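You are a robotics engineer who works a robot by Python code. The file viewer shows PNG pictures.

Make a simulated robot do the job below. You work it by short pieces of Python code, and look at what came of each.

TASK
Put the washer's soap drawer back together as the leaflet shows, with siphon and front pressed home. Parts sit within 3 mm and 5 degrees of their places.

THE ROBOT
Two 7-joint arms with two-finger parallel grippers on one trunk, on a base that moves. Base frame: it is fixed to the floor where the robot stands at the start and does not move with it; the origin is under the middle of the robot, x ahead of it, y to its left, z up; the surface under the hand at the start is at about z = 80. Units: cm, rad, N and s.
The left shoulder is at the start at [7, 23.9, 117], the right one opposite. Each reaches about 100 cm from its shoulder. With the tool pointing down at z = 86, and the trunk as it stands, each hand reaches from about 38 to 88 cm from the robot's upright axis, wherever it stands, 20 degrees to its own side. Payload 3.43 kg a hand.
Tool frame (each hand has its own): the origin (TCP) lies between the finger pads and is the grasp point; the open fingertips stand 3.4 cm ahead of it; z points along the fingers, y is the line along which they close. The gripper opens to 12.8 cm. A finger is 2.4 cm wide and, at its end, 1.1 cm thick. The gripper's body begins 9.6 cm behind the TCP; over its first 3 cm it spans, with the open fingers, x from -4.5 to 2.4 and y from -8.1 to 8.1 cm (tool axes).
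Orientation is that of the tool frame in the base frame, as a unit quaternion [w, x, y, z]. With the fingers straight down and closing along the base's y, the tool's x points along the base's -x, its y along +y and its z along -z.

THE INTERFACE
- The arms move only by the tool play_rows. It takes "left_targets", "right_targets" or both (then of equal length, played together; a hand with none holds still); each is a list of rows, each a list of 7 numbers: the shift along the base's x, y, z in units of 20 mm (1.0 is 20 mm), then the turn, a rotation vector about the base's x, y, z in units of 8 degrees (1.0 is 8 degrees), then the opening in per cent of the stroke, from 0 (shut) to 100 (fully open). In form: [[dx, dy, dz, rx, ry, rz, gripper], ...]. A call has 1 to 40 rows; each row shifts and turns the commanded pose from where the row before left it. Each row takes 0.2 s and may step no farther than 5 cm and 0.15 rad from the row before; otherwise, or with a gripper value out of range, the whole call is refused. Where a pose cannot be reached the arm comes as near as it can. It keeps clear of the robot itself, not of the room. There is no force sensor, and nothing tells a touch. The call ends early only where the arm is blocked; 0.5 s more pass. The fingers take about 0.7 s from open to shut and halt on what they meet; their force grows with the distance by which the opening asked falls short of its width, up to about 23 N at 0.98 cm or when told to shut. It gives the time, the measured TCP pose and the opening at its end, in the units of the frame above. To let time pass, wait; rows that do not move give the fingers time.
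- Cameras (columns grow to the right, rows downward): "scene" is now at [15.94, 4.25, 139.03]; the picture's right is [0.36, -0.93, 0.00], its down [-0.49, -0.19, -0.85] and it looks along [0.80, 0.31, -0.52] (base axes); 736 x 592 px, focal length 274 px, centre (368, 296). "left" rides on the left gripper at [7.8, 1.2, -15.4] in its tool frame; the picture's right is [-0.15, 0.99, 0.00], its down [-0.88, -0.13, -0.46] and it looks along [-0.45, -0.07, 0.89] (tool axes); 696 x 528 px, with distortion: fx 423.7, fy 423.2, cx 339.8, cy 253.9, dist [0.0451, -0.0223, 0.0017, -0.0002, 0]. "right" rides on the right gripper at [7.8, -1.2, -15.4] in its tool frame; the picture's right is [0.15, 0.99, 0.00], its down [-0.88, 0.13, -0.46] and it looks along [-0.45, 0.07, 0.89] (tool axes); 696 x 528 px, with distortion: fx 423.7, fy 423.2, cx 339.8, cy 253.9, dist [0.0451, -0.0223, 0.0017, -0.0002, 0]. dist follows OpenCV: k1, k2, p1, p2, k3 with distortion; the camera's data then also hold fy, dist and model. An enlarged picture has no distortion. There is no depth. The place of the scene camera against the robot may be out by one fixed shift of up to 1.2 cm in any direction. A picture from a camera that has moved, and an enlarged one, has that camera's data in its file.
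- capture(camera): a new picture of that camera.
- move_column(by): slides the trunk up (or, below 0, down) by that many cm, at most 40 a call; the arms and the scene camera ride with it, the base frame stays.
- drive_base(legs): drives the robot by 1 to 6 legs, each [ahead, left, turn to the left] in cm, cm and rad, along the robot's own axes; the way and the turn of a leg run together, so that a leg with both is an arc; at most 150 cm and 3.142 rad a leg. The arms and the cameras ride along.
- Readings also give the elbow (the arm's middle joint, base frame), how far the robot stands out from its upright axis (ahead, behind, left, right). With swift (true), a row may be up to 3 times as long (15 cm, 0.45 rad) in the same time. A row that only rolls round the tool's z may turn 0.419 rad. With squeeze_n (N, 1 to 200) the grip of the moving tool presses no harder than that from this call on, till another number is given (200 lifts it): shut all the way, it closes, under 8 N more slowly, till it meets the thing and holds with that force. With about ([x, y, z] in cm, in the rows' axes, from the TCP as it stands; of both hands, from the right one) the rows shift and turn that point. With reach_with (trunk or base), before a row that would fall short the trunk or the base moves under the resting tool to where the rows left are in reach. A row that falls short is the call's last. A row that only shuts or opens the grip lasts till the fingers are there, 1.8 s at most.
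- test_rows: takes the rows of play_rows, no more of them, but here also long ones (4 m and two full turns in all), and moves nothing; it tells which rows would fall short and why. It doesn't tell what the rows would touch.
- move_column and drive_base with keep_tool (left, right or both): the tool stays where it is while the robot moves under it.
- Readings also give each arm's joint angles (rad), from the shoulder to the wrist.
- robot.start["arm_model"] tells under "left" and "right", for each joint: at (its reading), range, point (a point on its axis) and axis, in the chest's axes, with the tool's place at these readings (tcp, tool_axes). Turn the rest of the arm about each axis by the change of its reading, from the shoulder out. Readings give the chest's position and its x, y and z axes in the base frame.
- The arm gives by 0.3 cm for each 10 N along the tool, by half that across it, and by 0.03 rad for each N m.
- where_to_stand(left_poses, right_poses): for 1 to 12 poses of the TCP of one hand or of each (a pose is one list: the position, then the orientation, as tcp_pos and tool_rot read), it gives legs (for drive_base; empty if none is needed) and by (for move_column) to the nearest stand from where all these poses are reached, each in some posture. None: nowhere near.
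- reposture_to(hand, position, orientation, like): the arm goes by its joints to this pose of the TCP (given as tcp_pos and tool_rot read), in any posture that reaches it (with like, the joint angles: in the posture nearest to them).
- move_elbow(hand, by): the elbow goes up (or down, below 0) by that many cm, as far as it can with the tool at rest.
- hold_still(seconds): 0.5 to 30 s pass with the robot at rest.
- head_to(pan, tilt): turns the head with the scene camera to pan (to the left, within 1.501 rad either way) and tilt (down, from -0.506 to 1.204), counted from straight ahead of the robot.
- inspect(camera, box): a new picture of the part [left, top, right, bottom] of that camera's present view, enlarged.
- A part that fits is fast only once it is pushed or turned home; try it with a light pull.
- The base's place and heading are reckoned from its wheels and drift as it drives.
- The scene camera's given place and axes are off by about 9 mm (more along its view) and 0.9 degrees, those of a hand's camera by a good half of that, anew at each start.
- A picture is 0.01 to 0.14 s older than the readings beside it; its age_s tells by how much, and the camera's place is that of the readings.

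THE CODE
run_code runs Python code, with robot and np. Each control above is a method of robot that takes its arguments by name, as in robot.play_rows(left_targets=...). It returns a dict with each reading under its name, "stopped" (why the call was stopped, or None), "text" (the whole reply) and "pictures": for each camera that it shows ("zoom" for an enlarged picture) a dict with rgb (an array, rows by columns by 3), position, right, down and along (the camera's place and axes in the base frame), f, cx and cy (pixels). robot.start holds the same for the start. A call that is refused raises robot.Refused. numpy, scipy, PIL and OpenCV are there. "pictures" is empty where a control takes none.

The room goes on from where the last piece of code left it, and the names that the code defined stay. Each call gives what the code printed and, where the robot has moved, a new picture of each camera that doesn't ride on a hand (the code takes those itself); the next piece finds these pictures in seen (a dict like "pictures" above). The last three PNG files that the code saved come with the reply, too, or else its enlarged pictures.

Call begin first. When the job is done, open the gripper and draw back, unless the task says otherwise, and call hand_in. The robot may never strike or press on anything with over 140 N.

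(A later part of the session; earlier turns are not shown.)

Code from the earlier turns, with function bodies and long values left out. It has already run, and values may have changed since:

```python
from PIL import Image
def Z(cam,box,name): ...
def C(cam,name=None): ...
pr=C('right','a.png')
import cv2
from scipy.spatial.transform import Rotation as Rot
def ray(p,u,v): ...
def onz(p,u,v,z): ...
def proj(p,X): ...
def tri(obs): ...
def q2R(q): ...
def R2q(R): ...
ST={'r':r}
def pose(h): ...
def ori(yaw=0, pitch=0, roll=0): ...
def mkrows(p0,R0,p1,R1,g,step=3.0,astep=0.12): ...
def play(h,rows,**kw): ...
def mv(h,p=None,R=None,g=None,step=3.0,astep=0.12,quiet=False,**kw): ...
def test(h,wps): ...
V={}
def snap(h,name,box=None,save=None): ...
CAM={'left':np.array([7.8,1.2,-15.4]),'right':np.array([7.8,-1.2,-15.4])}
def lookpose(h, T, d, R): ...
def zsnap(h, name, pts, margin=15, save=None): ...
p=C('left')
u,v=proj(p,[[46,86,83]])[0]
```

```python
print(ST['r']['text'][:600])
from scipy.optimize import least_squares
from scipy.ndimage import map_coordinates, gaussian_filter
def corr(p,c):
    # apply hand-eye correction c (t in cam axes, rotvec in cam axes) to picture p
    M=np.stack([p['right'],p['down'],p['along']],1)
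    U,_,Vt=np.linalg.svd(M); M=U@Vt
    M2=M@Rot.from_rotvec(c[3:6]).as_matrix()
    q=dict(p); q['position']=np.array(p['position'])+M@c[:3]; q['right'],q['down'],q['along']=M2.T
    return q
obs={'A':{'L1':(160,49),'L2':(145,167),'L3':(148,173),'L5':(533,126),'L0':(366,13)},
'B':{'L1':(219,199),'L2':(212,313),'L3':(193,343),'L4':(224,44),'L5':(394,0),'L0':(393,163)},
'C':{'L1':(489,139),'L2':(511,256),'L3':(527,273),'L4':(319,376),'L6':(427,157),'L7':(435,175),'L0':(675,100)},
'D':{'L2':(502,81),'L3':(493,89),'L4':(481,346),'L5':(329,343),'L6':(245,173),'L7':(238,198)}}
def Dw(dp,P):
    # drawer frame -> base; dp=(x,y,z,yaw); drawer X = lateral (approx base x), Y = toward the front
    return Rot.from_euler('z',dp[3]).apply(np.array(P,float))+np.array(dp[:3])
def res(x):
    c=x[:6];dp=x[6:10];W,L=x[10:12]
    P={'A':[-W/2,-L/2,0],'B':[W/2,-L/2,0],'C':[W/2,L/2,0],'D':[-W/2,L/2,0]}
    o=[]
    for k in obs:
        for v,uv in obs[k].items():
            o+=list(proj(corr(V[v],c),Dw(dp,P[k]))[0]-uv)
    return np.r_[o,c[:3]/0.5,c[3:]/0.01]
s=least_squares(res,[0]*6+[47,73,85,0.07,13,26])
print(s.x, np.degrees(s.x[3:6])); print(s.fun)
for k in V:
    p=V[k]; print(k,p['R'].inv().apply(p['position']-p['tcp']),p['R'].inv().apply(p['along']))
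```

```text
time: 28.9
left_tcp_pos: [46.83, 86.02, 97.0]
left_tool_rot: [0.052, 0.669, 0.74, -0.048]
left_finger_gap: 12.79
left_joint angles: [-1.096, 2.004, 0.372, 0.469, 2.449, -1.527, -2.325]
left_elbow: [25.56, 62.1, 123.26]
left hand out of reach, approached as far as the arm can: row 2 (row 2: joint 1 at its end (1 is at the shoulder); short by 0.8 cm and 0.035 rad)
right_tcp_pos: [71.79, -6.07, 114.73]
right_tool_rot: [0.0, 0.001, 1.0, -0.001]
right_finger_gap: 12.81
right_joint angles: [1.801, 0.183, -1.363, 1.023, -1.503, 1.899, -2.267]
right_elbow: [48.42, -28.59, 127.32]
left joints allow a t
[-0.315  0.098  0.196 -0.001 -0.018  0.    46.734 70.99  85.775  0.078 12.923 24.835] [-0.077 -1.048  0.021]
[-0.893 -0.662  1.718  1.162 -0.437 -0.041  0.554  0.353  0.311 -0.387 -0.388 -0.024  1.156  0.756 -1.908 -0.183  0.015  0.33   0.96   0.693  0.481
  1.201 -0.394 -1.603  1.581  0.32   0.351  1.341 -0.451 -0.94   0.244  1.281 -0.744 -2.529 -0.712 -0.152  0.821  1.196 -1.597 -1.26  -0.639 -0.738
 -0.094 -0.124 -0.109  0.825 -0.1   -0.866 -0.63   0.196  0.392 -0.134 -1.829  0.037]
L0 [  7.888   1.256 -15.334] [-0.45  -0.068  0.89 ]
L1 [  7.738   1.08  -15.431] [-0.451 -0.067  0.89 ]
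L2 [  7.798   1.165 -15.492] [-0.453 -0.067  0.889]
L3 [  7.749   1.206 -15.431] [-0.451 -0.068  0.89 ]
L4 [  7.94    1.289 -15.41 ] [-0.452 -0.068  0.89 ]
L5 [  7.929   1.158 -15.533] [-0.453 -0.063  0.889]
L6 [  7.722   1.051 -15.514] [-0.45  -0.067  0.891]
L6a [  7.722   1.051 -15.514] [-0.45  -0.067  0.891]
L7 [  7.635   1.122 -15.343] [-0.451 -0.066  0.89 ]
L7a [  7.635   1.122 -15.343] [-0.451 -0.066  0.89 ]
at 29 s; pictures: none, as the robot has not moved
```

```python
import time
def hires(h,name,box=(0,0,696,400),zoom=3):
    base=C(h); f=base['f']*zoom
    l,t,r_,b=box
    Wd,Ht=int((r_-l)*zoom),int((b-t)*zoom)
    cx=(base['cx']-l)*zoom; cy=(base['cy']-t)*zoom
    acc=np.zeros((Ht,Wd,3),np.float32); wt=np.zeros((Ht,Wd),np.float32)
    tw,th=696/zoom,528/zoom
    nx=int(np.ceil((r_-l-10)/(tw-10))); ny=int(np.ceil((b-t-10)/(th-10)))
    xs=np.linspace(l,max(l,r_-tw),max(nx,1)); ys=np.linspace(t,max(t,b-th),max(ny,1))
    uu,vv=np.meshgrid(np.arange(Wd,dtype=np.float32),np.arange(Ht,dtype=np.float32))
    for y in ys:
        for x in xs:
            bx=[int(x),int(y),min(696,int(x+tw)),min(528,int(y+th))]
            z=robot.inspect(camera=h,box=bx)['pictures']['zoom']
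            mx=((uu-cx)/f*z['f']+z['cx']).astype(np.float32); my=((vv-cy)/f*z['f']+z['cy']).astype(np.float32)
            hh,ww=z['rgb'].shape[:2]
            w=np.clip(np.minimum(np.minimum(mx,ww-1-mx),np.minimum(my,hh-1-my)),0,20)
            acc+=cv2.remap(z['rgb'],mx,my,cv2.INTER_LINEAR).astype(np.float32)*w[...,None]; wt+=w
    img=(acc/np.maximum(wt,1e-6)[...,None]).astype(np.uint8)
    p={k:np.array(base[k]) for k in('position','right','down','along')}
    p.update(rgb=img,f=f,cx=cx,cy=cy,hand=h,base=base,q=list(ST['r'][h+'_joint angles'])); p['tcp'],p['R']=pose(h)
    V[name]=p
    return p
def save(p,name,scale=1):
    im=p['rgb'] if isinstance(p,dict) else p
    if scale!=1: im=cv2.resize(im,None,fx=scale,fy=scale,interpolation=cv2.INTER_AREA if scale<1 else cv2.INTER_CUBIC)
    Image.fromarray(im).save(name)
t0=time.time()
p=hires('left','H1',(200,100,480,400),3); save(p,'a.png'); print(time.time()-t0)
mv('left',[47,78,100],ori(-40,0))
mv('left',[47,71,101],ori(4,20))
p=hires('left','H2',(110,30,570,340),3); save(p,'b.png')
print(robot.hold_still(seconds=0.5)['time'])
```

```text
11.672242403030396
left at [47.   78.18 99.68] err [ 0.    0.18 -0.32] rot err [0.147 0.068 0.269] gap 12.79 t 31.7
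left at [ 47.27  70.85 101.18] err [ 0.27 -0.15  0.18] rot err [ 0.247 -0.049  0.031] gap 12.79 t 33.8
34.3
at 34 s; pictures: scene, a.png, b.png
```

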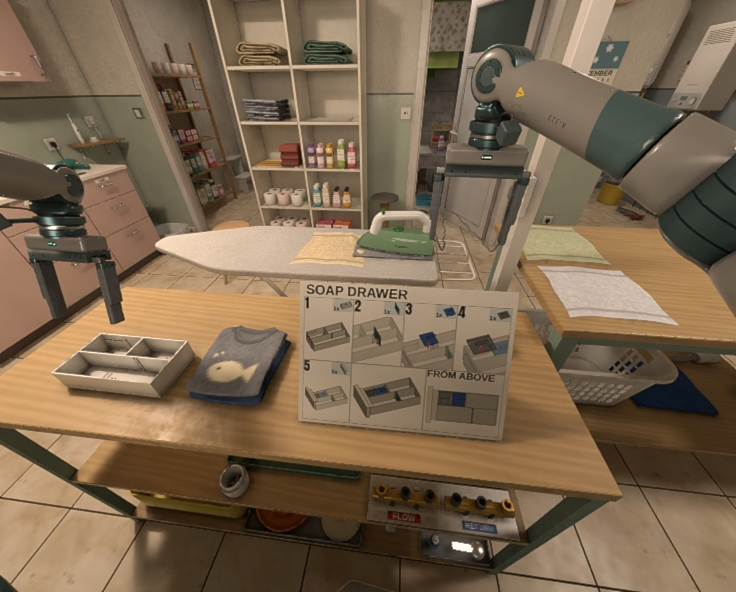

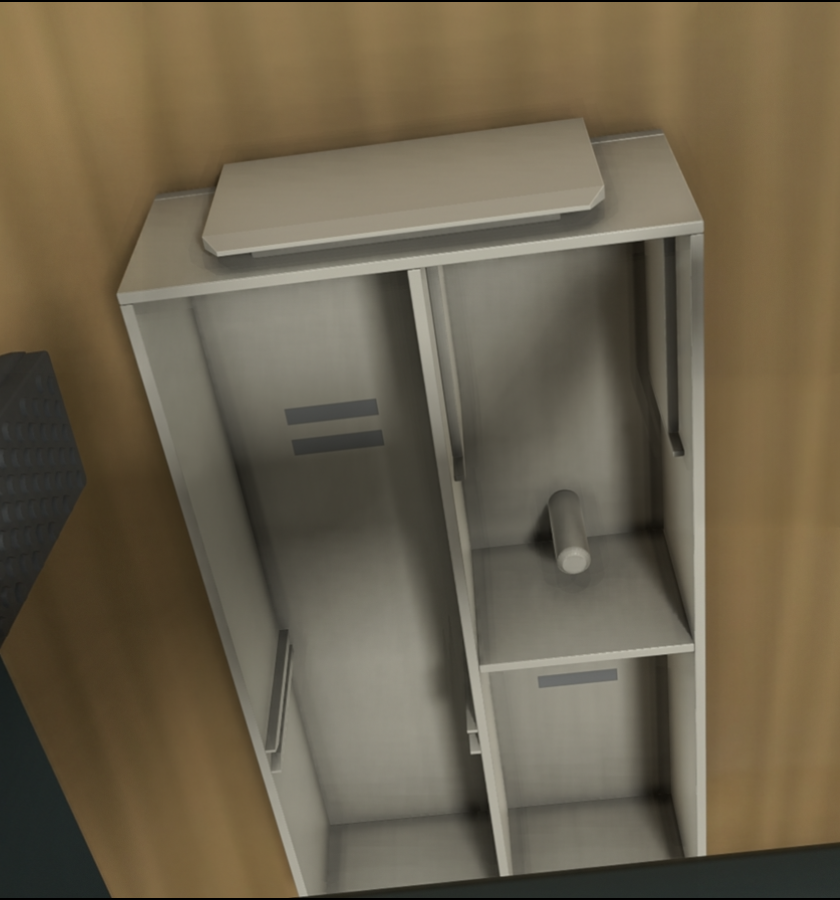

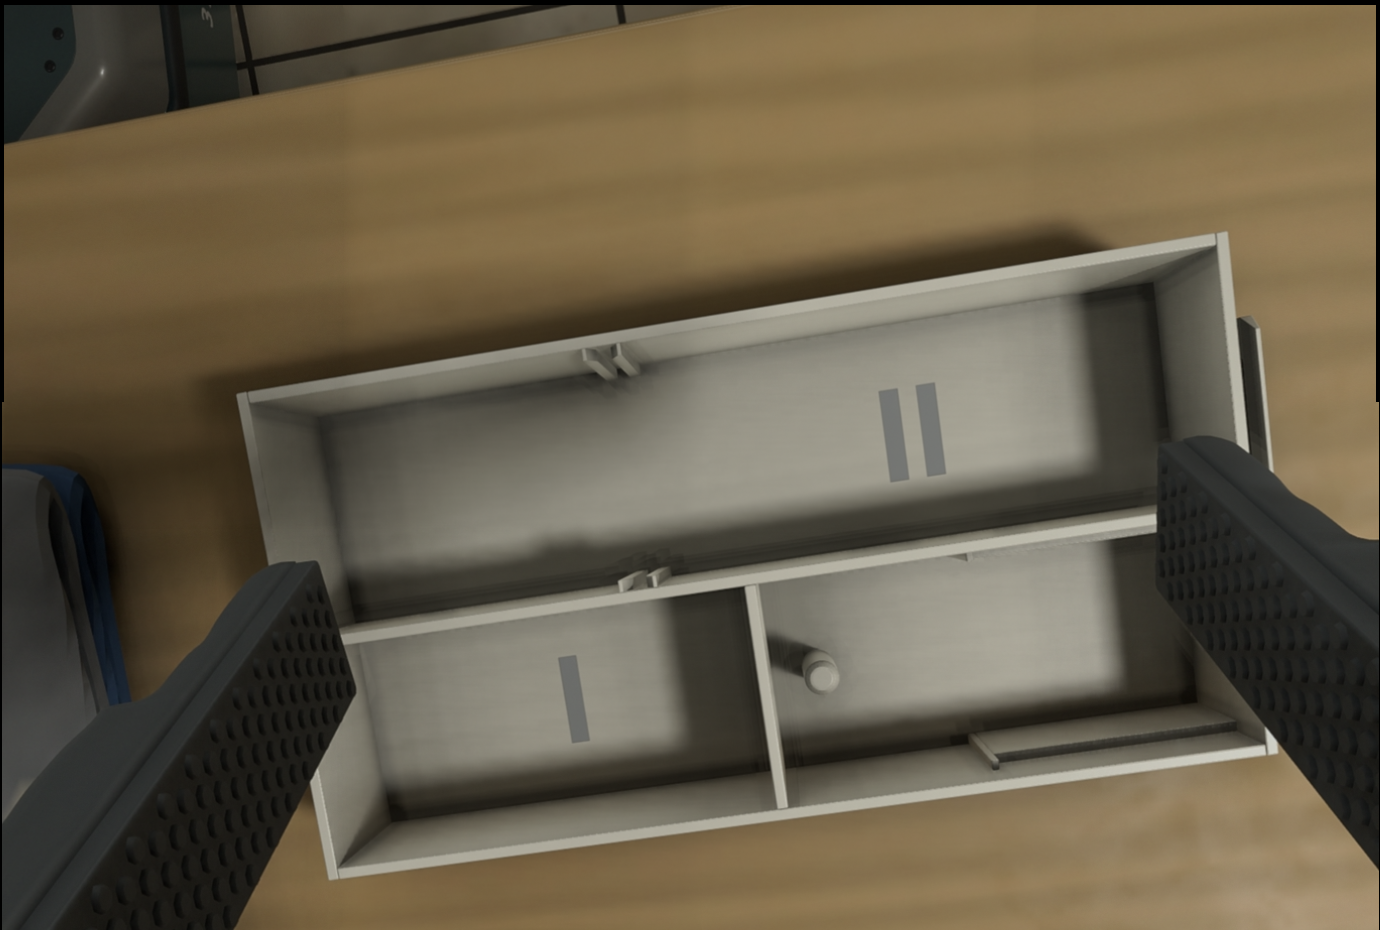

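```python
mv('left',[47,66,100],ori(86,5))
p=hires('left','H3',(190,0,500,390),3); save(p,'a.png')
test('left',[([53,71,101],ori(175,0))])
mv('left',[53,71,102],ori(172,0))
p=hires('left','H4',(110,30,570,340),3); save(p,'b.png')
```

```text
left at [46.95 66.13 99.95] err [-0.05  0.13 -0.05] rot err [-0.102  0.225 -0.228] gap 12.79 t 37.5
every row is in reach
left at [ 52.91  71.07 101.96] err [-0.09  0.07 -0.04] rot err [ 0.114 -0.008 -0.024] gap 12.79 t 40.6
at 41 s; pictures: scene, a.png, b.png
```

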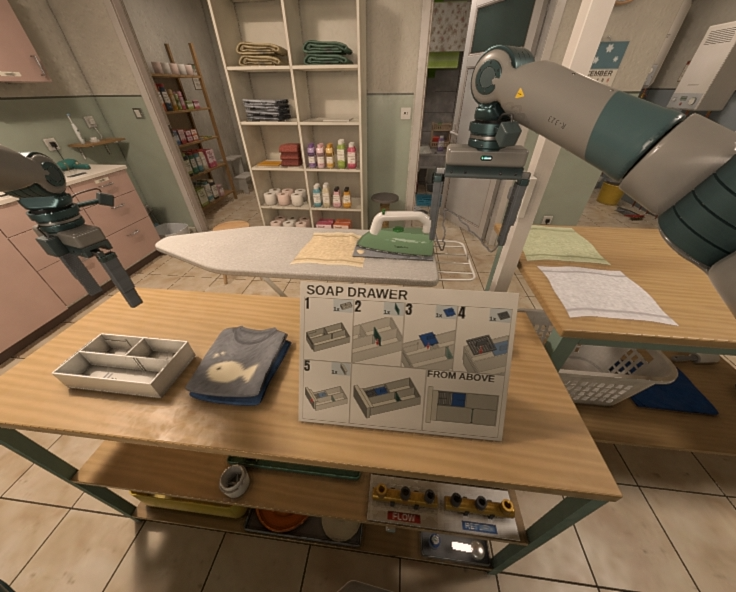

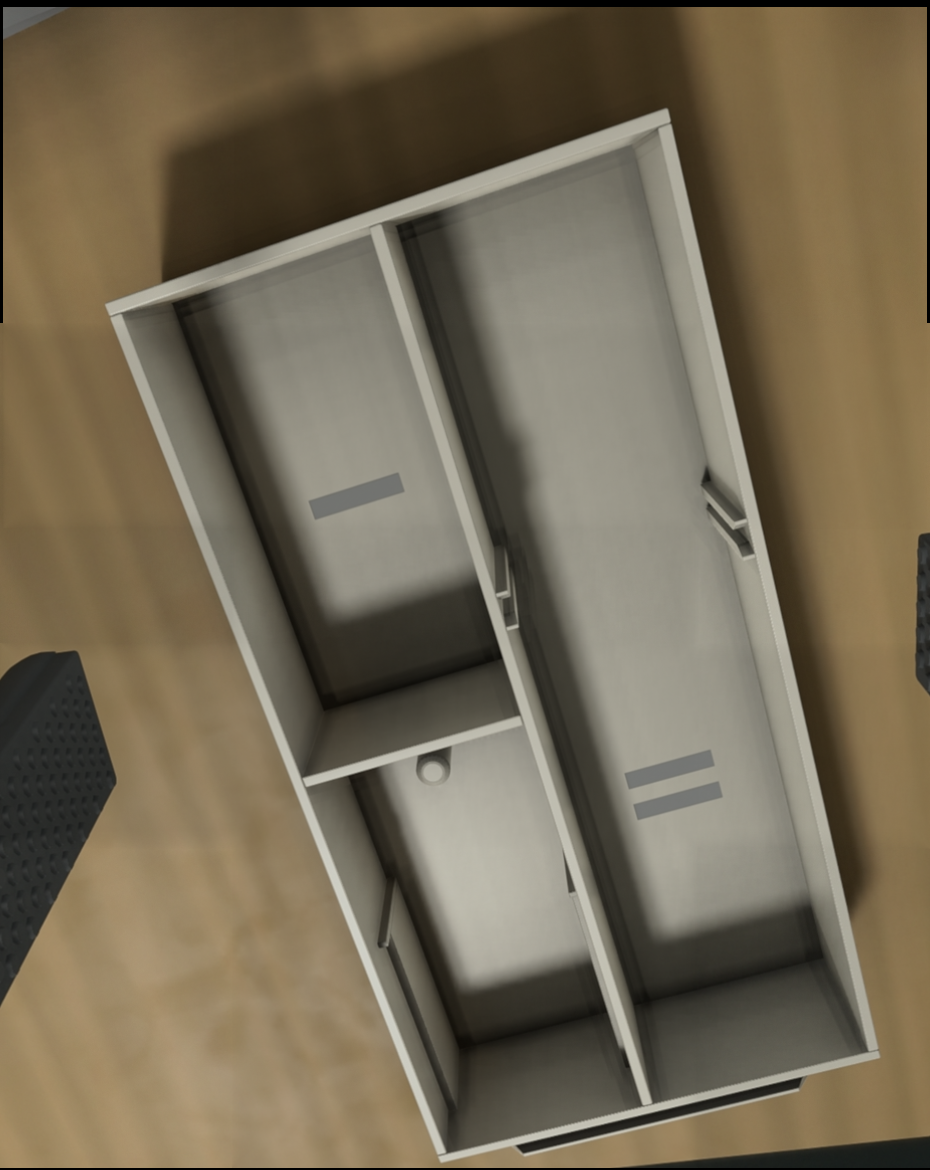

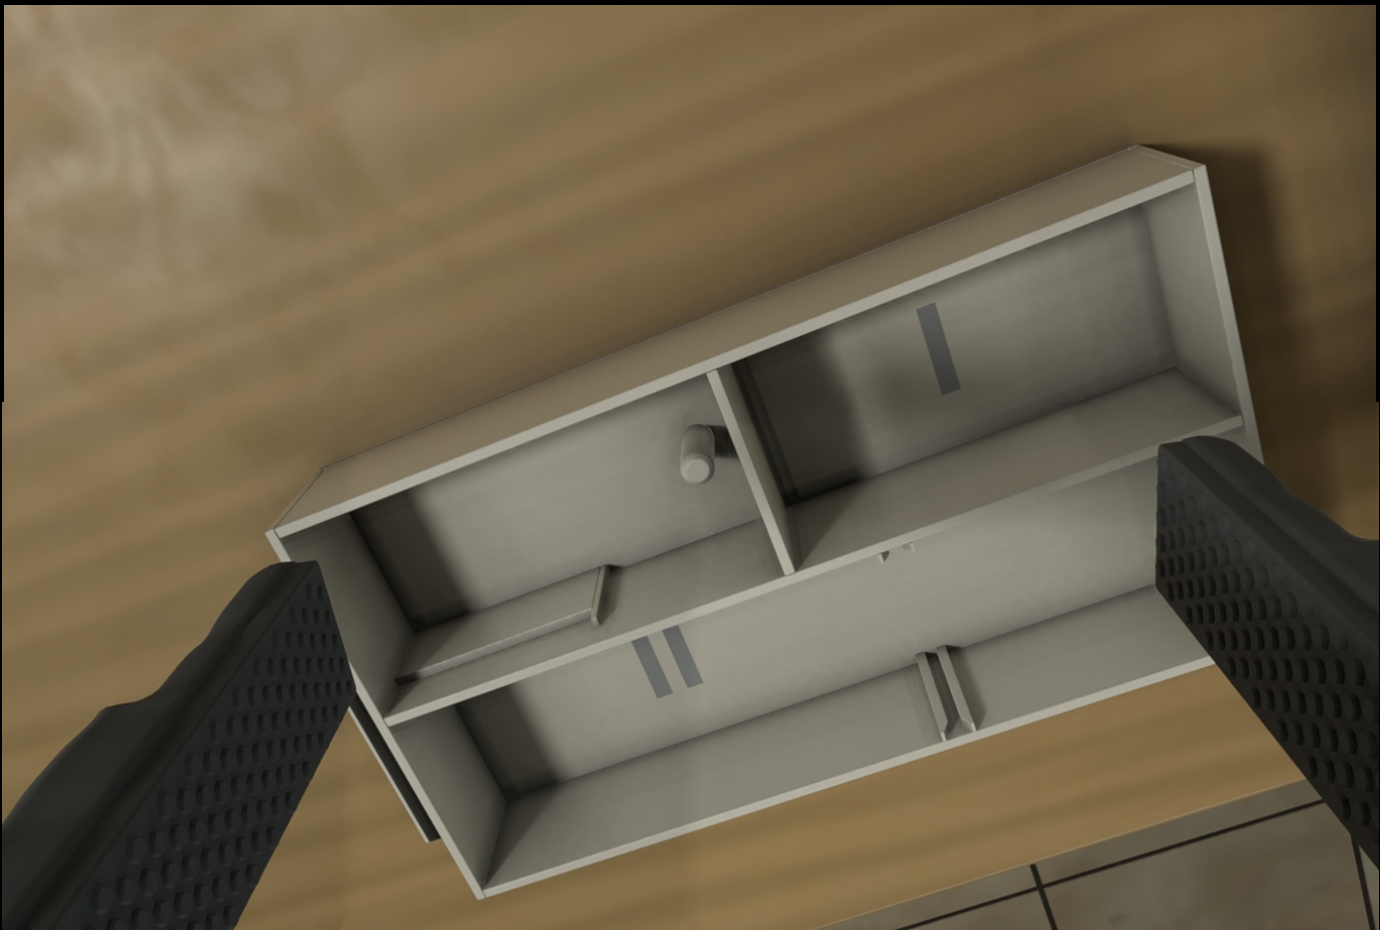

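```python
O={k:dict(v) for k,v in obs.items()}
def add(k,**kw): O.setdefault(k,{}).update(kw)
add('A',H2=(237,394),H3=(668,108)); add('B',H2=(330,880),H3=(105,305),H4=(1205,165))
add('C',H1=(703,222),H2=(1277,753),H3=(441,1162),H4=(265,533)); add('D',H1=(118,294),H2=(1227,232),H3=(879,1056),H4=(479,899))
add('Ia',H2=(558,658),H3=(399,473),H4=(961,389),H1=(539,688)); add('Ib',H2=(576,655),H3=(404,491),H4=(943,395),H1=(538,677))
add('Ic',H2=(590,741),H3=(315,520),H4=(917,309),H1=(617,669)); add('Id',H2=(572,743),H3=(309,501),H4=(934,303),H1=(617,680))
add('Ja',H2=(879,391),H3=(711,750),H1=(294,455),H4=(704,682)); add('Jb',H2=(897,388),H3=(714,766),H1=(292,440),H4=(688,688))
add('Jc',H2=(909,479),H3=(629,789),H1=(382,430)); add('Jd',H2=(890,482),H3=(625,773),H1=(384,445))
add('Ka',H2=(916,385),H3=(719,781),H1=(287,425),H4=(672,692)); add('Kb',H2=(935,382),H3=(723,797),H1=(285,409),H4=(657,698))
add('Kc',H2=(946,474),H3=(637,820),H1=(377,399)); add('Kd',H2=(927,477),H3=(633,804),H1=(378,414))
add('peg',H1=(573.5,562),H2=(822,677),H3=(433,771),H4=(697,467))
add('E1',H2=(758,585),H3=(522,725),H1=(480,664),H4=(785,575)); add('E2',H2=(745,587),H3=(519,715),H1=(482,671),H4=(795,571))
add('E3',H2=(788,806),H3=(307,786),H1=(693,644),H4=(707,374)); add('E4',H2=(777,808),H3=(303,777),H1=(693,651),H4=(717,370))
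views=['L0','L1','L2','L3','L4','L5','L6','L7','H1','H2','H3','H4']
free=[k for k in O if k not in 'ABCD']
X0=[]
dp0=s.x[6:10]
def Wd(dp,P): return Rot.from_euler('z',-dp[3]).apply(np.array(P,float)-np.array(dp[:3]))
for k in free:
    X,e=tri([(corr(V[v],s.x[:6]),*uv) for v,uv in O[k].items()]); X0+=list(Wd(dp0,X))
def unpack(x):
    c=x[:6];dp=x[6:10];W,L=x[10:12]
    P={'A':[-W/2,-L/2,0],'B':[W/2,-L/2,0],'C':[W/2,L/2,0],'D':[-W/2,L/2,0]}
    for i,k in enumerate(free):P[k]=x[12+3*i:15+3*i]
    pv=x[12+3*len(free):].reshape(-1,6)
    cams={v:corr(corr(V[v],c),pv[i]) for i,v in enumerate(views)}
    return c,dp,P,pv,cams
def res2(x):
    c,dp,P,pv,cams=unpack(x);o=[]
    for v in views:
        ks=[k for k in O if v in O[k]]
        o+=list(((proj(cams[v],Dw(dp,[P[k] for k in ks]))-np.array([O[k][v] for k in ks]))/0.7).ravel())
    return np.r_[o,c[:3]/0.4,c[3:]/0.01,(pv/np.array([.07]*3+[.002]*3)).ravel()]
s2=least_squares(res2,np.r_[s.x,X0,np.zeros(6*len(views))],loss='soft_l1',f_scale=2)
cL,dpL,DP,pv,cams=unpack(s2.x)
print(cL,dpL,np.sqrt(np.mean(s2.fun**2)))
for k in DP: print(k,np.array(DP[k]))
print(pv)
```

```text
[-0.528  0.015  0.098 -0.004 -0.011 -0.003] [46.749 70.982 85.814  0.083] 0.593409743226509
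A [ -6.464 -12.44    0.   ]
B [  6.464 -12.44    0.   ]
C [ 6.464 12.44   0.   ]
D [-6.464 12.44   0.   ]
Ia [ 1.888 -6.228 -4.959]
Ib [ 1.898 -5.704 -4.972]
Ic [ 4.519 -5.697 -4.961]
Id [ 4.5   -6.224 -4.978]
Ja [-4.398  4.208 -5.011]
Jb [-4.38   4.739 -4.994]
Jc [-1.767  4.736 -4.998]
Jd [-1.778  4.196 -5.014]
Ka [-4.395  5.276 -5.02 ]
Kb [-4.385  5.817 -5.007]
Kc [-1.747  5.799 -4.993]
Kd [-1.768  5.264 -5.034]
peg [ 3.243  1.394 -2.274]
E1 [ 0.329  0.009 -0.02 ]
E2 [ 0.338 -0.288 -0.031]
E3 [ 6.136 -0.016  0.009]
E4 [ 6.143 -0.29   0.009]
[[ 0.017  0.028  0.049 -0.002 -0.001  0.   ]
 [-0.021 -0.014 -0.026  0.001 -0.    -0.001]
 [ 0.04   0.052  0.028 -0.001  0.001 -0.   ]
 [-0.055  0.007 -0.054 -0.001 -0.001 -0.   ]
 [-0.018 -0.014  0.07   0.    -0.001 -0.   ]
 [ 0.022  0.009  0.027 -0.    -0.     0.002]
 [-0.01   0.047  0.002 -0.001 -0.     0.   ]
 [-0.024 -0.044  0.013  0.001 -0.    -0.001]
 [-0.051 -0.021 -0.047  0.001 -0.    -0.001]
 [ 0.013 -0.03  -0.045  0.003  0.003  0.001]
 [ 0.01   0.033  0.035  0.    -0.    -0.   ]
 [ 0.062 -0.051 -0.047 -0.001  0.     0.001]]
at 41 s; pictures: none, as the robot has not moved
```

```python
def indrawer(p,dp):
    q=dict(p); Ri=Rot.from_euler('z',-dp[3])
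    q['position']=Wd(dp,p['position'])
    for k in('right','down','along'): q[k]=Ri.apply(p[k])
    return q
DC={v:indrawer(cams[v],dpL) for v in views}
def ortho(p,o,a,b,ra,rb,res=100,tick=0.5,gain=1.0):
    # plane o + s*a + t*b ; s in ra (columns), t in rb (rows)
    ss=np.arange(ra[0],ra[1],np.sign(ra[1]-ra[0])/res); tt=np.arange(rb[0],rb[1],np.sign(rb[1]-rb[0])/res)
    S,T=np.meshgrid(ss,tt); P=np.array(o,float)+S[...,None]*np.array(a,float)+T[...,None]*np.array(b,float)
    uv=proj(p,P.reshape(-1,3)).reshape(*S.shape,2).astype(np.float32)
    im=cv2.remap(p['rgb'],uv[...,0],uv[...,1],cv2.INTER_CUBIC)
    im=np.clip(im.astype(float)*gain,0,255).astype(np.uint8)
    if tick:
        for s_ in np.arange(np.ceil(min(ra)/tick)*tick,max(ra),tick):
            x=int(round(abs(s_-ra[0])*res)); cv2.line(im,(x,0),(x,8),(255,0,0),1); cv2.putText(im,'%g'%round(s_,2),(x-10,20),0,0.35,(255,255,0),1)
            for t_ in np.arange(np.ceil(min(rb)/tick)*tick,max(rb),tick):
                y=int(round(abs(t_-rb[0])*res)); cv2.circle(im,(x,y),1,(255,0,0),-1)
        for t_ in np.arange(np.ceil(min(rb)/tick)*tick,max(rb),tick):
            y=int(round(abs(t_-rb[0])*res)); cv2.line(im,(0,y),(8,y),(255,0,0),1); cv2.putText(im,'%g'%round(t_,2),(10,y+4),0,0.35,(255,255,0),1)
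    return im
ex,ey,ez=np.eye(3)
def hcat(ims):
    H=max(i.shape[0] for i in ims); return np.hstack([np.pad(i,((0,H-i.shape[0]),(0,4),(0,0))) for i in ims])
def vcat(ims):
    W=max(i.shape[1] for i in ims); return np.vstack([np.pad(i,((0,4),(0,W-i.shape[1]),(0,0))) for i in ims])
save(vcat([ortho(DC[v],[0,0,-0.3],ex,ey,(-7,1),(-2,-4.6),120) for v in ['H1','H2','H3','H4']]),'a.png')
def crop(p,X,r=60,k=4):
    u,v=proj(p,X)[0]; u,v=int(u),int(v)
    im=np.pad(p['rgb'],((r,r),(r,r),(0,0)))[max(v,0):v+2*r,max(u,0):u+2*r]
    im=cv2.resize(im,None,fx=k,fy=k,interpolation=cv2.INTER_CUBIC)
    for a in range(int(np.ceil((u-r)/20)*20),u+r,20):
        x=int((a-(u-r)+.5)*k); cv2.line(im,(x,0),(x,8),(255,0,0),1); cv2.putText(im,str(a),(x-12,20),0,0.38,(255,255,0),1)
    for a in range(int(np.ceil((v-r)/20)*20),v+r,20):
        y=int((a-(v-r)+.5)*k); cv2.line(im,(0,y),(8,y),(255,0,0),1); cv2.putText(im,str(a),(10,y+4),0,0.38,(255,255,0),1)
    return im
for k,o in {'ledge rib top far':[('H1',680,455),('H2',995,768),('H3',384,946)],'ledge rib top mid':[('H4',595,622),('H1',459,479),('H3',573,892)],
 'rail top corner far':[('H1',590,209),('H3',524,1155)],'rail top near':[('H1',218,254),('H3',798,1090),('H4',430,841)],
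 'ledge far':[('H2',1233,725),('H3',452,1110)]}.items():
    print(k,tri([(DC[v],a,b) for v,a,b in o]))
save(ortho(DC['H1'],[0,13.1,0],ex,ez,(-7,7),(0.5,-6),80),'b.png')
```

```text
ledge rib top far (array([ 6.048,  5.579, -1.009]), [0.012, 0.063, 0.059])
ledge rib top mid (array([ 0.446,  5.565, -1.098]), [0.036, 0.024, 0.034])
rail top corner far (array([ 4.073, 13.006, -0.122]), [0.001, 0.001])
rail top near (array([-4.077, 13.   , -0.18 ]), [0.019, 0.043, 0.054])
ledge far (array([ 5.979, 11.98 , -1.648]), [0.023, 0.023])
at 41 s; pictures: a.png, b.png
```

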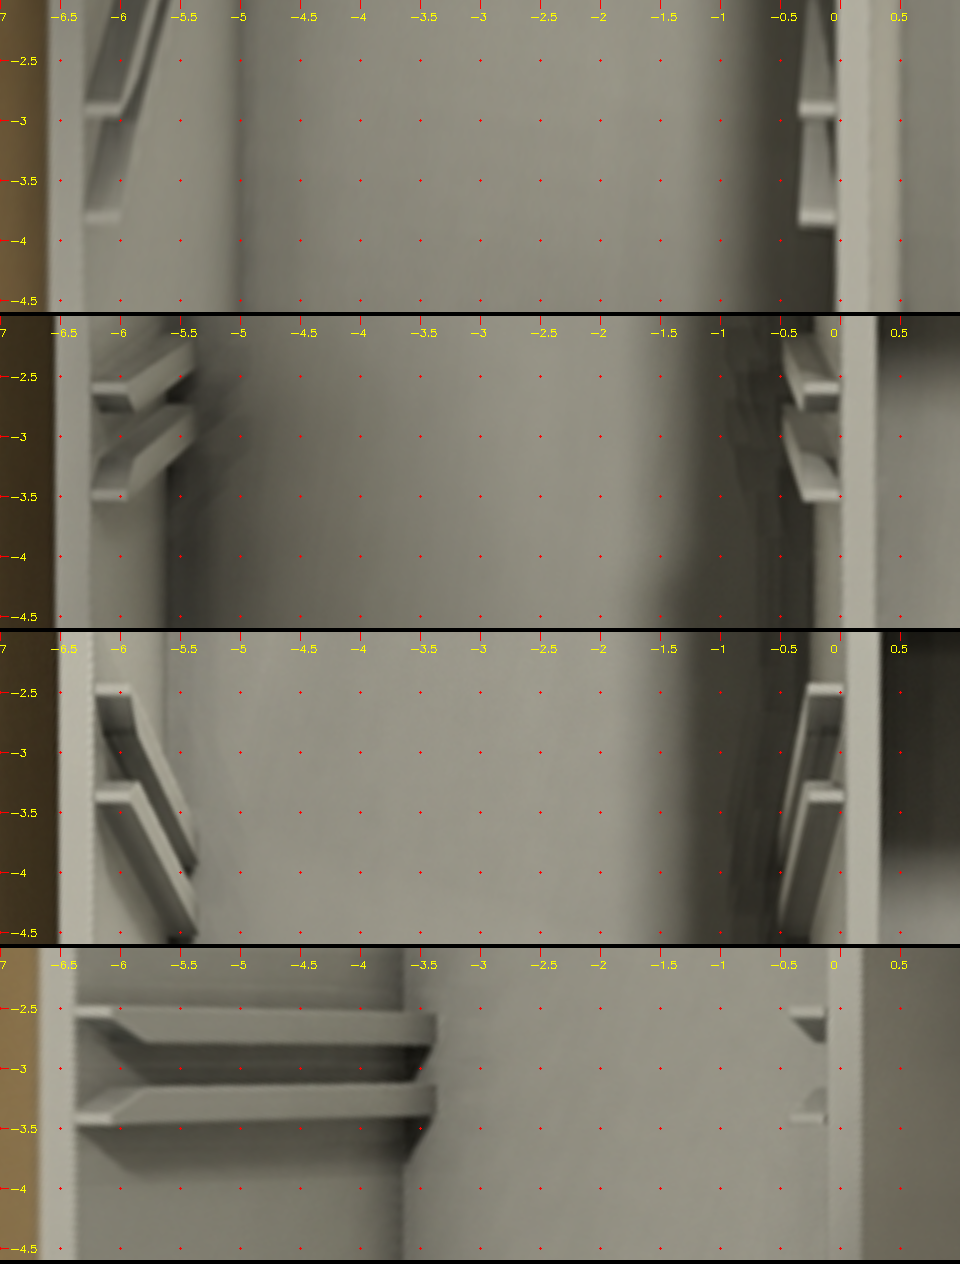

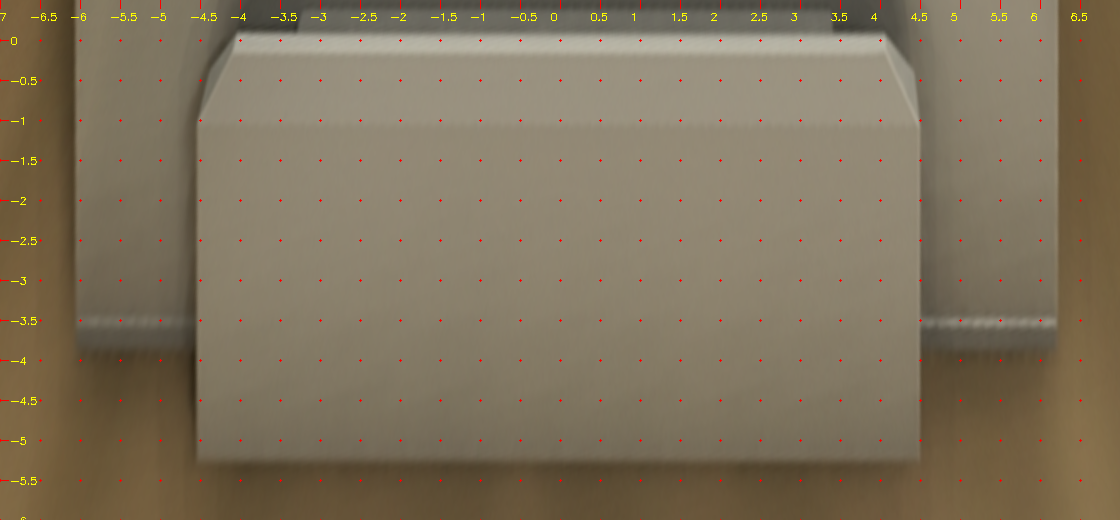

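```python
mv('left',[48,62,112],ori(0))
V['R0']=dict(pr,tcp=np.array([71.98,-6.16,114.81]),R=q2R([0,0.001,1,-0.001]),hand='right')
mv('right',[66,-6,120],ori(0,15)); snap('right','R1')
mv('right',[66,-14,120],ori(70,0)); snap('right','R2')
print(ST['r']['text'])
```

```text
left at [ 47.99  61.91 112.27] err [-0.01 -0.09  0.27] rot err [-0.344 -0.229  0.229] gap 12.79 t 46.4
right at [ 66.08  -5.99 120.07] err [0.08 0.01 0.07] rot err [ 0.227 -0.053 -0.03 ] gap 12.81 t 48.3
right at [ 65.58 -11.44 120.01] err [-0.42  2.56  0.01] rot err [ -3.139   4.282 -23.165] gap 12.81 t 50.5
time: 50.5
left_tcp_pos: [47.95, 61.93, 112.26]
left_tool_rot: [0.002, -0.002, 1.0, -0.003]
left_finger_gap: 12.79
left_joint angles: [-0.175, 2.028, 0.185, 1.588, 2.026, -1.546, 0.101]
left_elbow: [13.61, 62.33, 135.01]
right_tcp_pos: [65.58, -11.44, 120.01]
right_tool_rot: [-0.046, -0.397, 0.917, -0.001]
right_finger_gap: 12.81
right_joint angles: [1.913, 0.314, -1.412, 1.187, -1.306, 2.007, -3.002]
right_elbow: [46.09, -33.87, 131.36]
right hand out of reach, approached as far as the arm can: row 8 (row 8: joint 6, 7 at its end (1 is at the shoulder); short by 0.5 cm and 0.087 rad)
right joints allow a turn about the tool's z of: [6.283, 0.0]
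trunk travel left (down, up): [-64.5, 29.5]
robot x, y, heading: [-0.53, 0.12, -0.004]
stands out: [73.4, 29.9, 70.7, 41.9]
chest position: [0.5, 0.26, 116.71]
chest axes: [[1.0, -0.0001, -0.0035], [0.0, 1.0, -0.0018], [0.0035, 0.0018, 1.0]]
head pan, tilt: [0.201, 0.651]
at 50 s; pictures: scene, v_R1.png, v_R2.png
```

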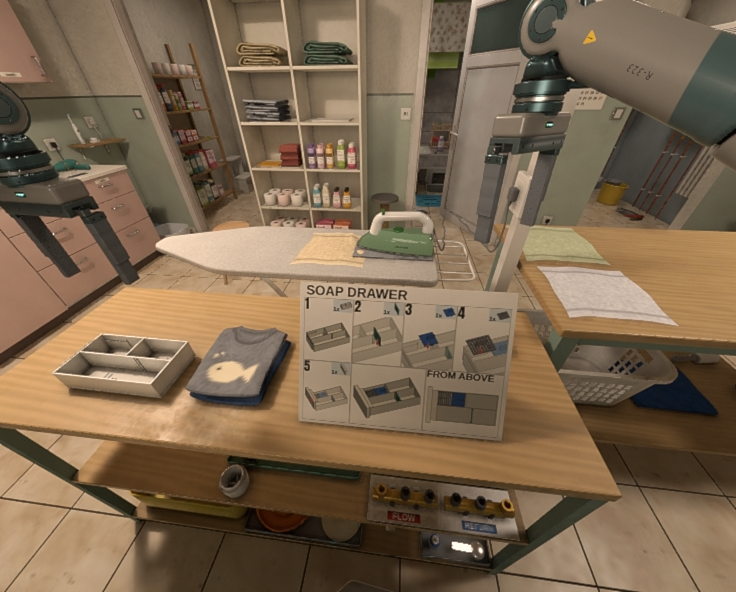

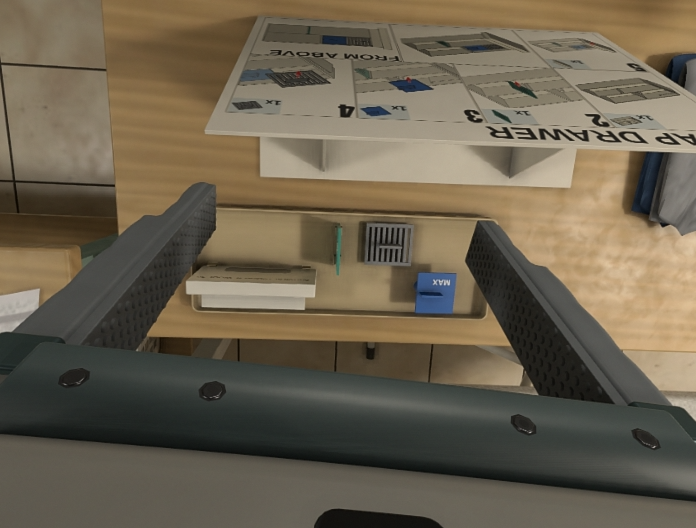

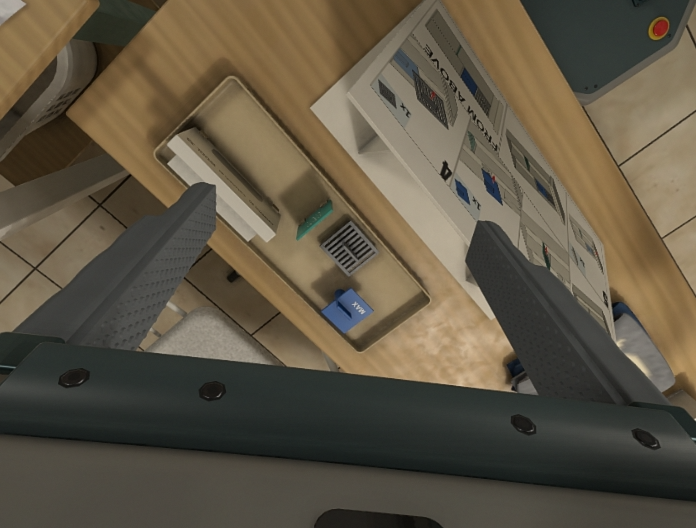

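```python
ps=seen['scene']
print('leaflet top right',tri([(V['R1'],206,132),(V['R2'],347,95),(ps,518,293)]))
print('leaflet top right',tri([(V['R1'],206,132),(V['R2'],347,95)]))
print('leaflet bottom right',tri([(V['R1'],258,16),(ps,502,440)]))
print('base corner',tri([(V['R1'],261,176),(V['R2'],311,107),(V['R0'],265,45)]))
print('table far right corner',onz(V['R2'],66,115,80.5))
mv('right',[70,-6,118],ori(0,0))
for yaw in [5,95,-85,185]:
    for P in [[75,-3,85],[80,-14,87]]:
        print(yaw,P); test('right',[([P[0],P[1],115],ori(yaw)),(P,ori(yaw))])
```

```text
leaflet top right (array([ 61.516, -15.721, 107.022]), [0.687, 0.459, 1.122])
leaflet top right (array([ 61.679, -15.227, 106.46 ]), [0.113, 0.113])
leaflet bottom right (array([ 46.874, -17.839,  81.207]), [0.973, 0.973])
base corner (array([ 65.631, -14.9  ,  79.516]), [0.025, 0.407, 0.397])
table far right corner [ 89.669 -30.787  80.5  ]
right at [ 70.05  -5.94 117.97] err [ 0.05  0.06 -0.03] rot err [ 0.     0.    -0.115] gap 12.81 t 52.5
5 [75, -3, 85]
every row is in reach
5 [80, -14, 87]
every row is in reach
95 [75, -3, 85]
right hand would fall short: row 3, 4, 5, 6, 7, 8 (row 3: joint 7 at its end (1 is at the shoulder); short by 1.2 cm and 0.297 rad; another posture of the arm reaches the last pose; with reach_with the robot looks for a place from which the rows are in reach)
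95 [80, -14, 87]
right hand would fall short: row 2, 3, 4, 5, 6, 7, 8 (row 2: joint 7 at its end (1 is at the shoulder); short by 0.3 cm and 0.052 rad; another posture of the arm reaches the last pose; with reach_with the robot looks for a place from which the rows are in reach)
-85 [75, -3, 85]
every row is in reach
-85 [80, -14, 87]
every row is in reach
185 [75, -3, 85]
every row is in reach
185 [80, -14, 87]
every row is in reach
at 52 s; pictures: scene
```

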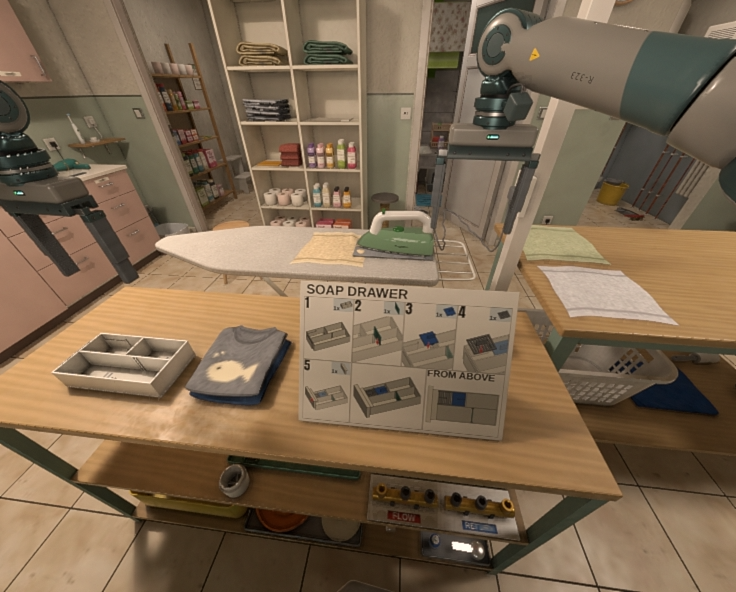

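```python
AM=robot.start['arm_model']
def fk(h,q=None,r=None):
    r=r or ST['r']; m=AM[h]
    if q is None:q=r[h+'_joint angles']
    pts=[np.array(x,float) for x in m['point']]+[np.array(m['tcp'],float)]
    ax=[np.array(x,float)/np.linalg.norm(x) for x in m['axis']]
    T=np.array(m['tool_axes'],float)
    for i in range(7):
        Rr=Rot.from_rotvec(ax[i]*(q[i]-m['at'][i]))
        for j in range(i+1,8): pts[j]=pts[i]+Rr.apply(pts[j]-pts[i])
        for j in range(i+1,7): ax[j]=Rr.apply(ax[j])
        T=Rr.apply(T)
    A=np.array(r['chest axes']); c=np.array(r['chest position'])
    return [c+p@A for p in pts],T@A
LE=[np.array([61.7,-15.2,106.5]),np.array([57.4,24.6,106.5])]
def segd(a,b,c,d):
    s_=np.linspace(0,1,60)[:,None]; P=a+(b-a)*s_; Q=c+(d-c)*s_
    return np.linalg.norm(P[:,None]-Q[None],axis=2).min()
def clear(h='right',q=None):
    P,T=fk(h,q)
    cam=P[7]+CAM[h]@T
    o={'upper':segd(P[1],P[3],*LE),'fore':segd(P[3],P[5],*LE),'wrist':segd(P[5],P[7],*LE),'cam':segd(cam,cam-4*T[2],*LE)}
    print('axis distances to leaflet top',{k:round(v,1) for k,v in o.items()},'elbow',P[3],'wrist',P[5])
    return o
print(fk('right')[0][7],pose('right')[0]); clear()
print('base corner',onz(V['R2'],583,107,25),onz(V['R2'],583,107,15),onz(V['R2'],583,107,35))
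print('table front edge',onz(V['R2'],513,0,80.5),onz(V['R2'],696,275,80.5),onz(corr(V['L4'],cL),545,0,80.5),onz(corr(V['L4'],cL),578,370,80.5))
ST['r']=robot.head_to(pan=0.3,tilt=1.2); f1=C('scene','a.png')
ST['r']=robot.head_to(pan=1.5,tilt=0.9); f2=C('scene')
```

```text
[ 69.503  -6.195 118.293] [ 70.05  -5.94 117.97]
axis distances to leaflet top {'upper': np.float64(33.9), 'fore': np.float64(31.2), 'wrist': np.float64(14.7), 'cam': np.float64(27.2)} elbow [ 46.121 -29.207 133.16 ] wrist [ 69.383  -6.278 141.893]
base corner [12.195 26.769 25.   ] [ 7.659 30.734 15.   ] [16.732 22.804 35.   ]
table front edge [ 39.601 -10.902  80.5  ] [32.714 36.97  80.5  ] [32.057 58.829 80.5  ] [29.313 89.667 80.5  ]
at 56 s; pictures: scene, a.png
```

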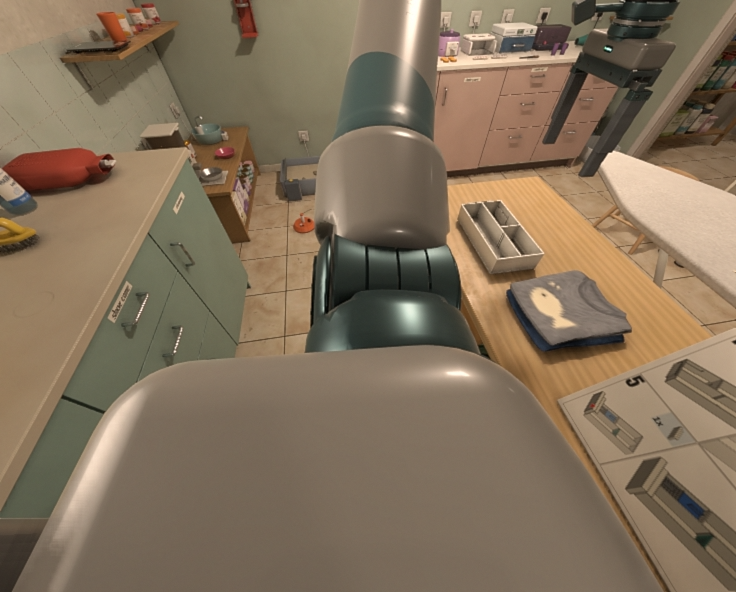

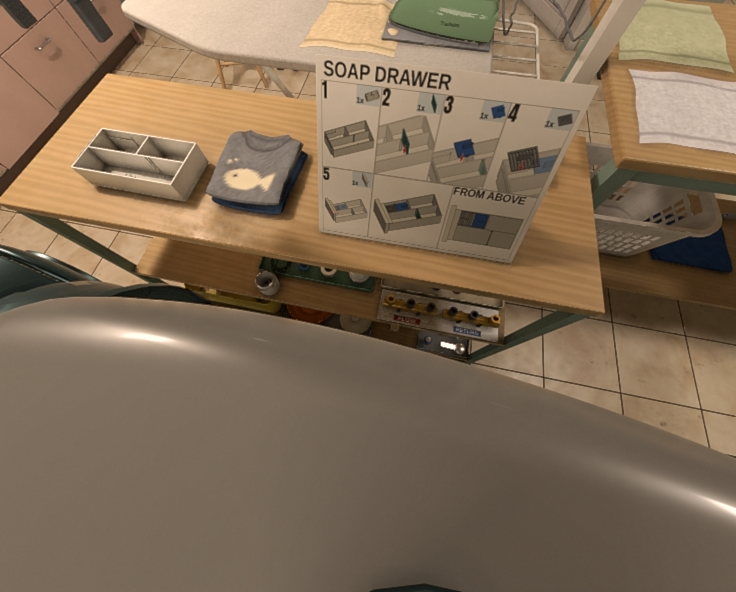

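```python
for uv in [(249,288),(238,345)]: print([onz(f2,*uv,z) for z in (0,10)])
for uv in [(186,148),(0,508)]: print([onz(f2,*uv,z) for z in (85,90)])
print('pet things',onz(f2,305,228,0),onz(f2,250,241,0))
ST['r']=robot.head_to(pan=0.0,tilt=0.65)
test('left',[([36,55,112],ori(0,40))])
mv('left',[36,55,112],ori(0,40)); p=snap('left','Lb')
```

```text
[array([-62.314, 127.912,   0.   ]), array([-57.234, 119.119,  10.   ])]
[array([-60.367,  86.72 ,   0.   ]), array([-55.432,  80.981,  10.   ])]
[array([-59.212, 130.64 ,  85.   ]), array([-52.653, 118.472,  90.   ])]
[array([-46.977,  13.734,  85.   ]), array([-41.645,  13.292,  90.   ])]
pet things [-30.564 186.761   0.   ] [-70.514 174.456   0.   ]
every row is in reach
left at [ 36.    54.75 111.9 ] err [ 0.   -0.25 -0.1 ] rot err [ 0.137  0.348 -0.294] gap 12.79 t 59.5
at 59 s; pictures: scene, v_Lb.png
```

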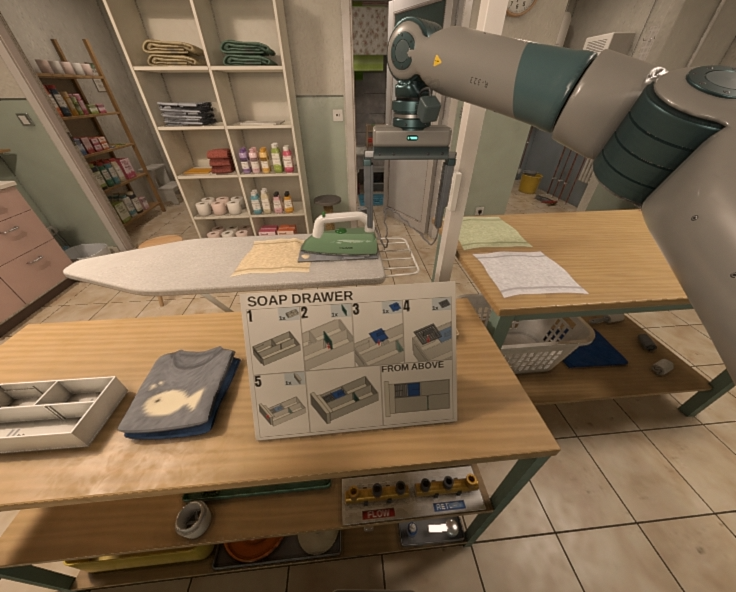

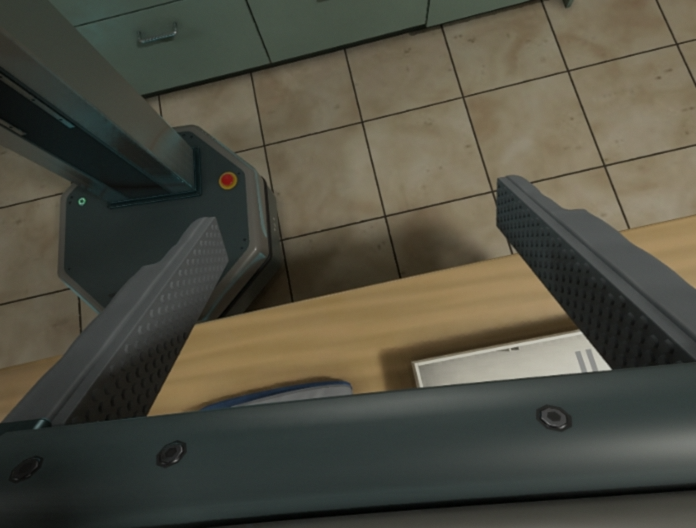

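```python
mv('left',[44,50,116],ori(0,0))
r=robot.drive_base(legs=[[0,0,0.105],[3,10,0]]); ST['r']=r; print(r['text'])
clear()
```

```text
left at [ 43.92  50.24 115.8 ] err [-0.08  0.24 -0.2 ] rot err [ 0.    -0.229  0.   ] gap 12.79 t 62.0
time: 64.5
left_tcp_pos: [40.57, 64.48, 115.94]
left_tool_rot: [0.003, -0.05, 0.999, 0.001]
left_finger_gap: 12.79
left_joint angles: [-0.021, 2.171, 0.141, 1.902, 2.169, -1.471, 0.353]
left_elbow: [6.67, 69.78, 141.1]
right_tcp_pos: [72.37, 11.26, 118.01]
right_tool_rot: [0.001, -0.05, 0.999, 0.002]
right_finger_gap: 12.81
right_joint angles: [1.974, 0.201, -1.613, 1.045, -1.244, 1.794, -2.264]
right_elbow: [51.03, -14.05, 133.24]
trunk travel left (down, up): [-64.6, 29.4]
robot x, y, heading: [2.33, 10.33, 0.1]
stands out: [75.5, 29.9, 67.6, 36.7]
chest position: [2.45, 10.34, 116.62]
chest axes: [[0.9949, 0.101, -0.0033], [-0.101, 0.9949, -0.0006], [0.0032, 0.0009, 1.0]]
head pan, tilt: [0.002, 0.648]
axis distances to leaflet top {'upper': np.float64(28.8), 'fore': np.float64(28.8), 'wrist': np.float64(17.6), 'cam': np.float64(27.7)} elbow [ 50.987 -14.417 133.25 ] wrist [ 71.806  10.757 141.963]
at 64 s; pictures: scene
```

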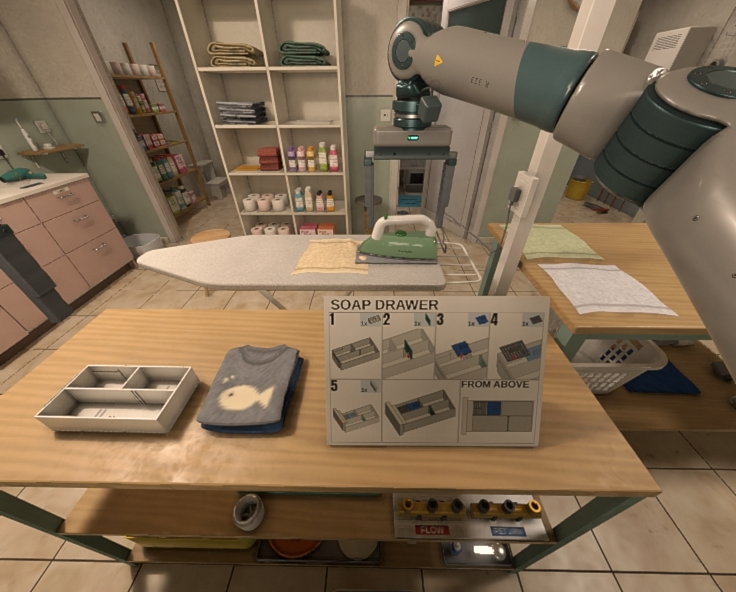

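```python
mv('right',[79,1,113],ori(6)); clear()
mv('right',[79,1,103],ori(6)); clear()
mv('right',[79,1,101],ori(6,5)); clear()
p=hires('right','P1',(60,0,660,330),3); save(p,'a.png')
```

```text
right at [ 78.86   1.13 112.71] err [-0.14  0.13 -0.29] rot err [ 0.12  -0.108 -0.269] gap 12.81 t 66.0
axis distances to leaflet top {'upper': np.float64(25.1), 'fore': np.float64(24.6), 'wrist': np.float64(19.5), 'cam': np.float64(24.3)} elbow [ 51.866 -18.916 129.338] wrist [ 78.354   0.806 136.594]
right at [ 79.08   1.05 103.29] err [0.08 0.05 0.29] rot err [-0.12   0.108 -0.041] gap 12.81 t 67.5
axis distances to leaflet top {'upper': np.float64(20.8), 'fore': np.float64(18.7), 'wrist': np.float64(18.4), 'cam': np.float64(16.3)} elbow [ 52.751 -21.008 124.343] wrist [ 78.467   0.764 127.141]
right at [ 79.04   0.88 100.9 ] err [ 0.04 -0.12 -0.1 ] rot err [-0.206  0.153 -0.026] gap 12.81 t 69.2
axis distances to leaflet top {'upper': np.float64(18.6), 'fore': np.float64(16.7), 'wrist': np.float64(18.9), 'cam': np.float64(16.1)} elbow [ 53.371 -19.062 122.695] wrist [ 80.603   0.886 124.613]
at 69 s; pictures: scene, a.png
```

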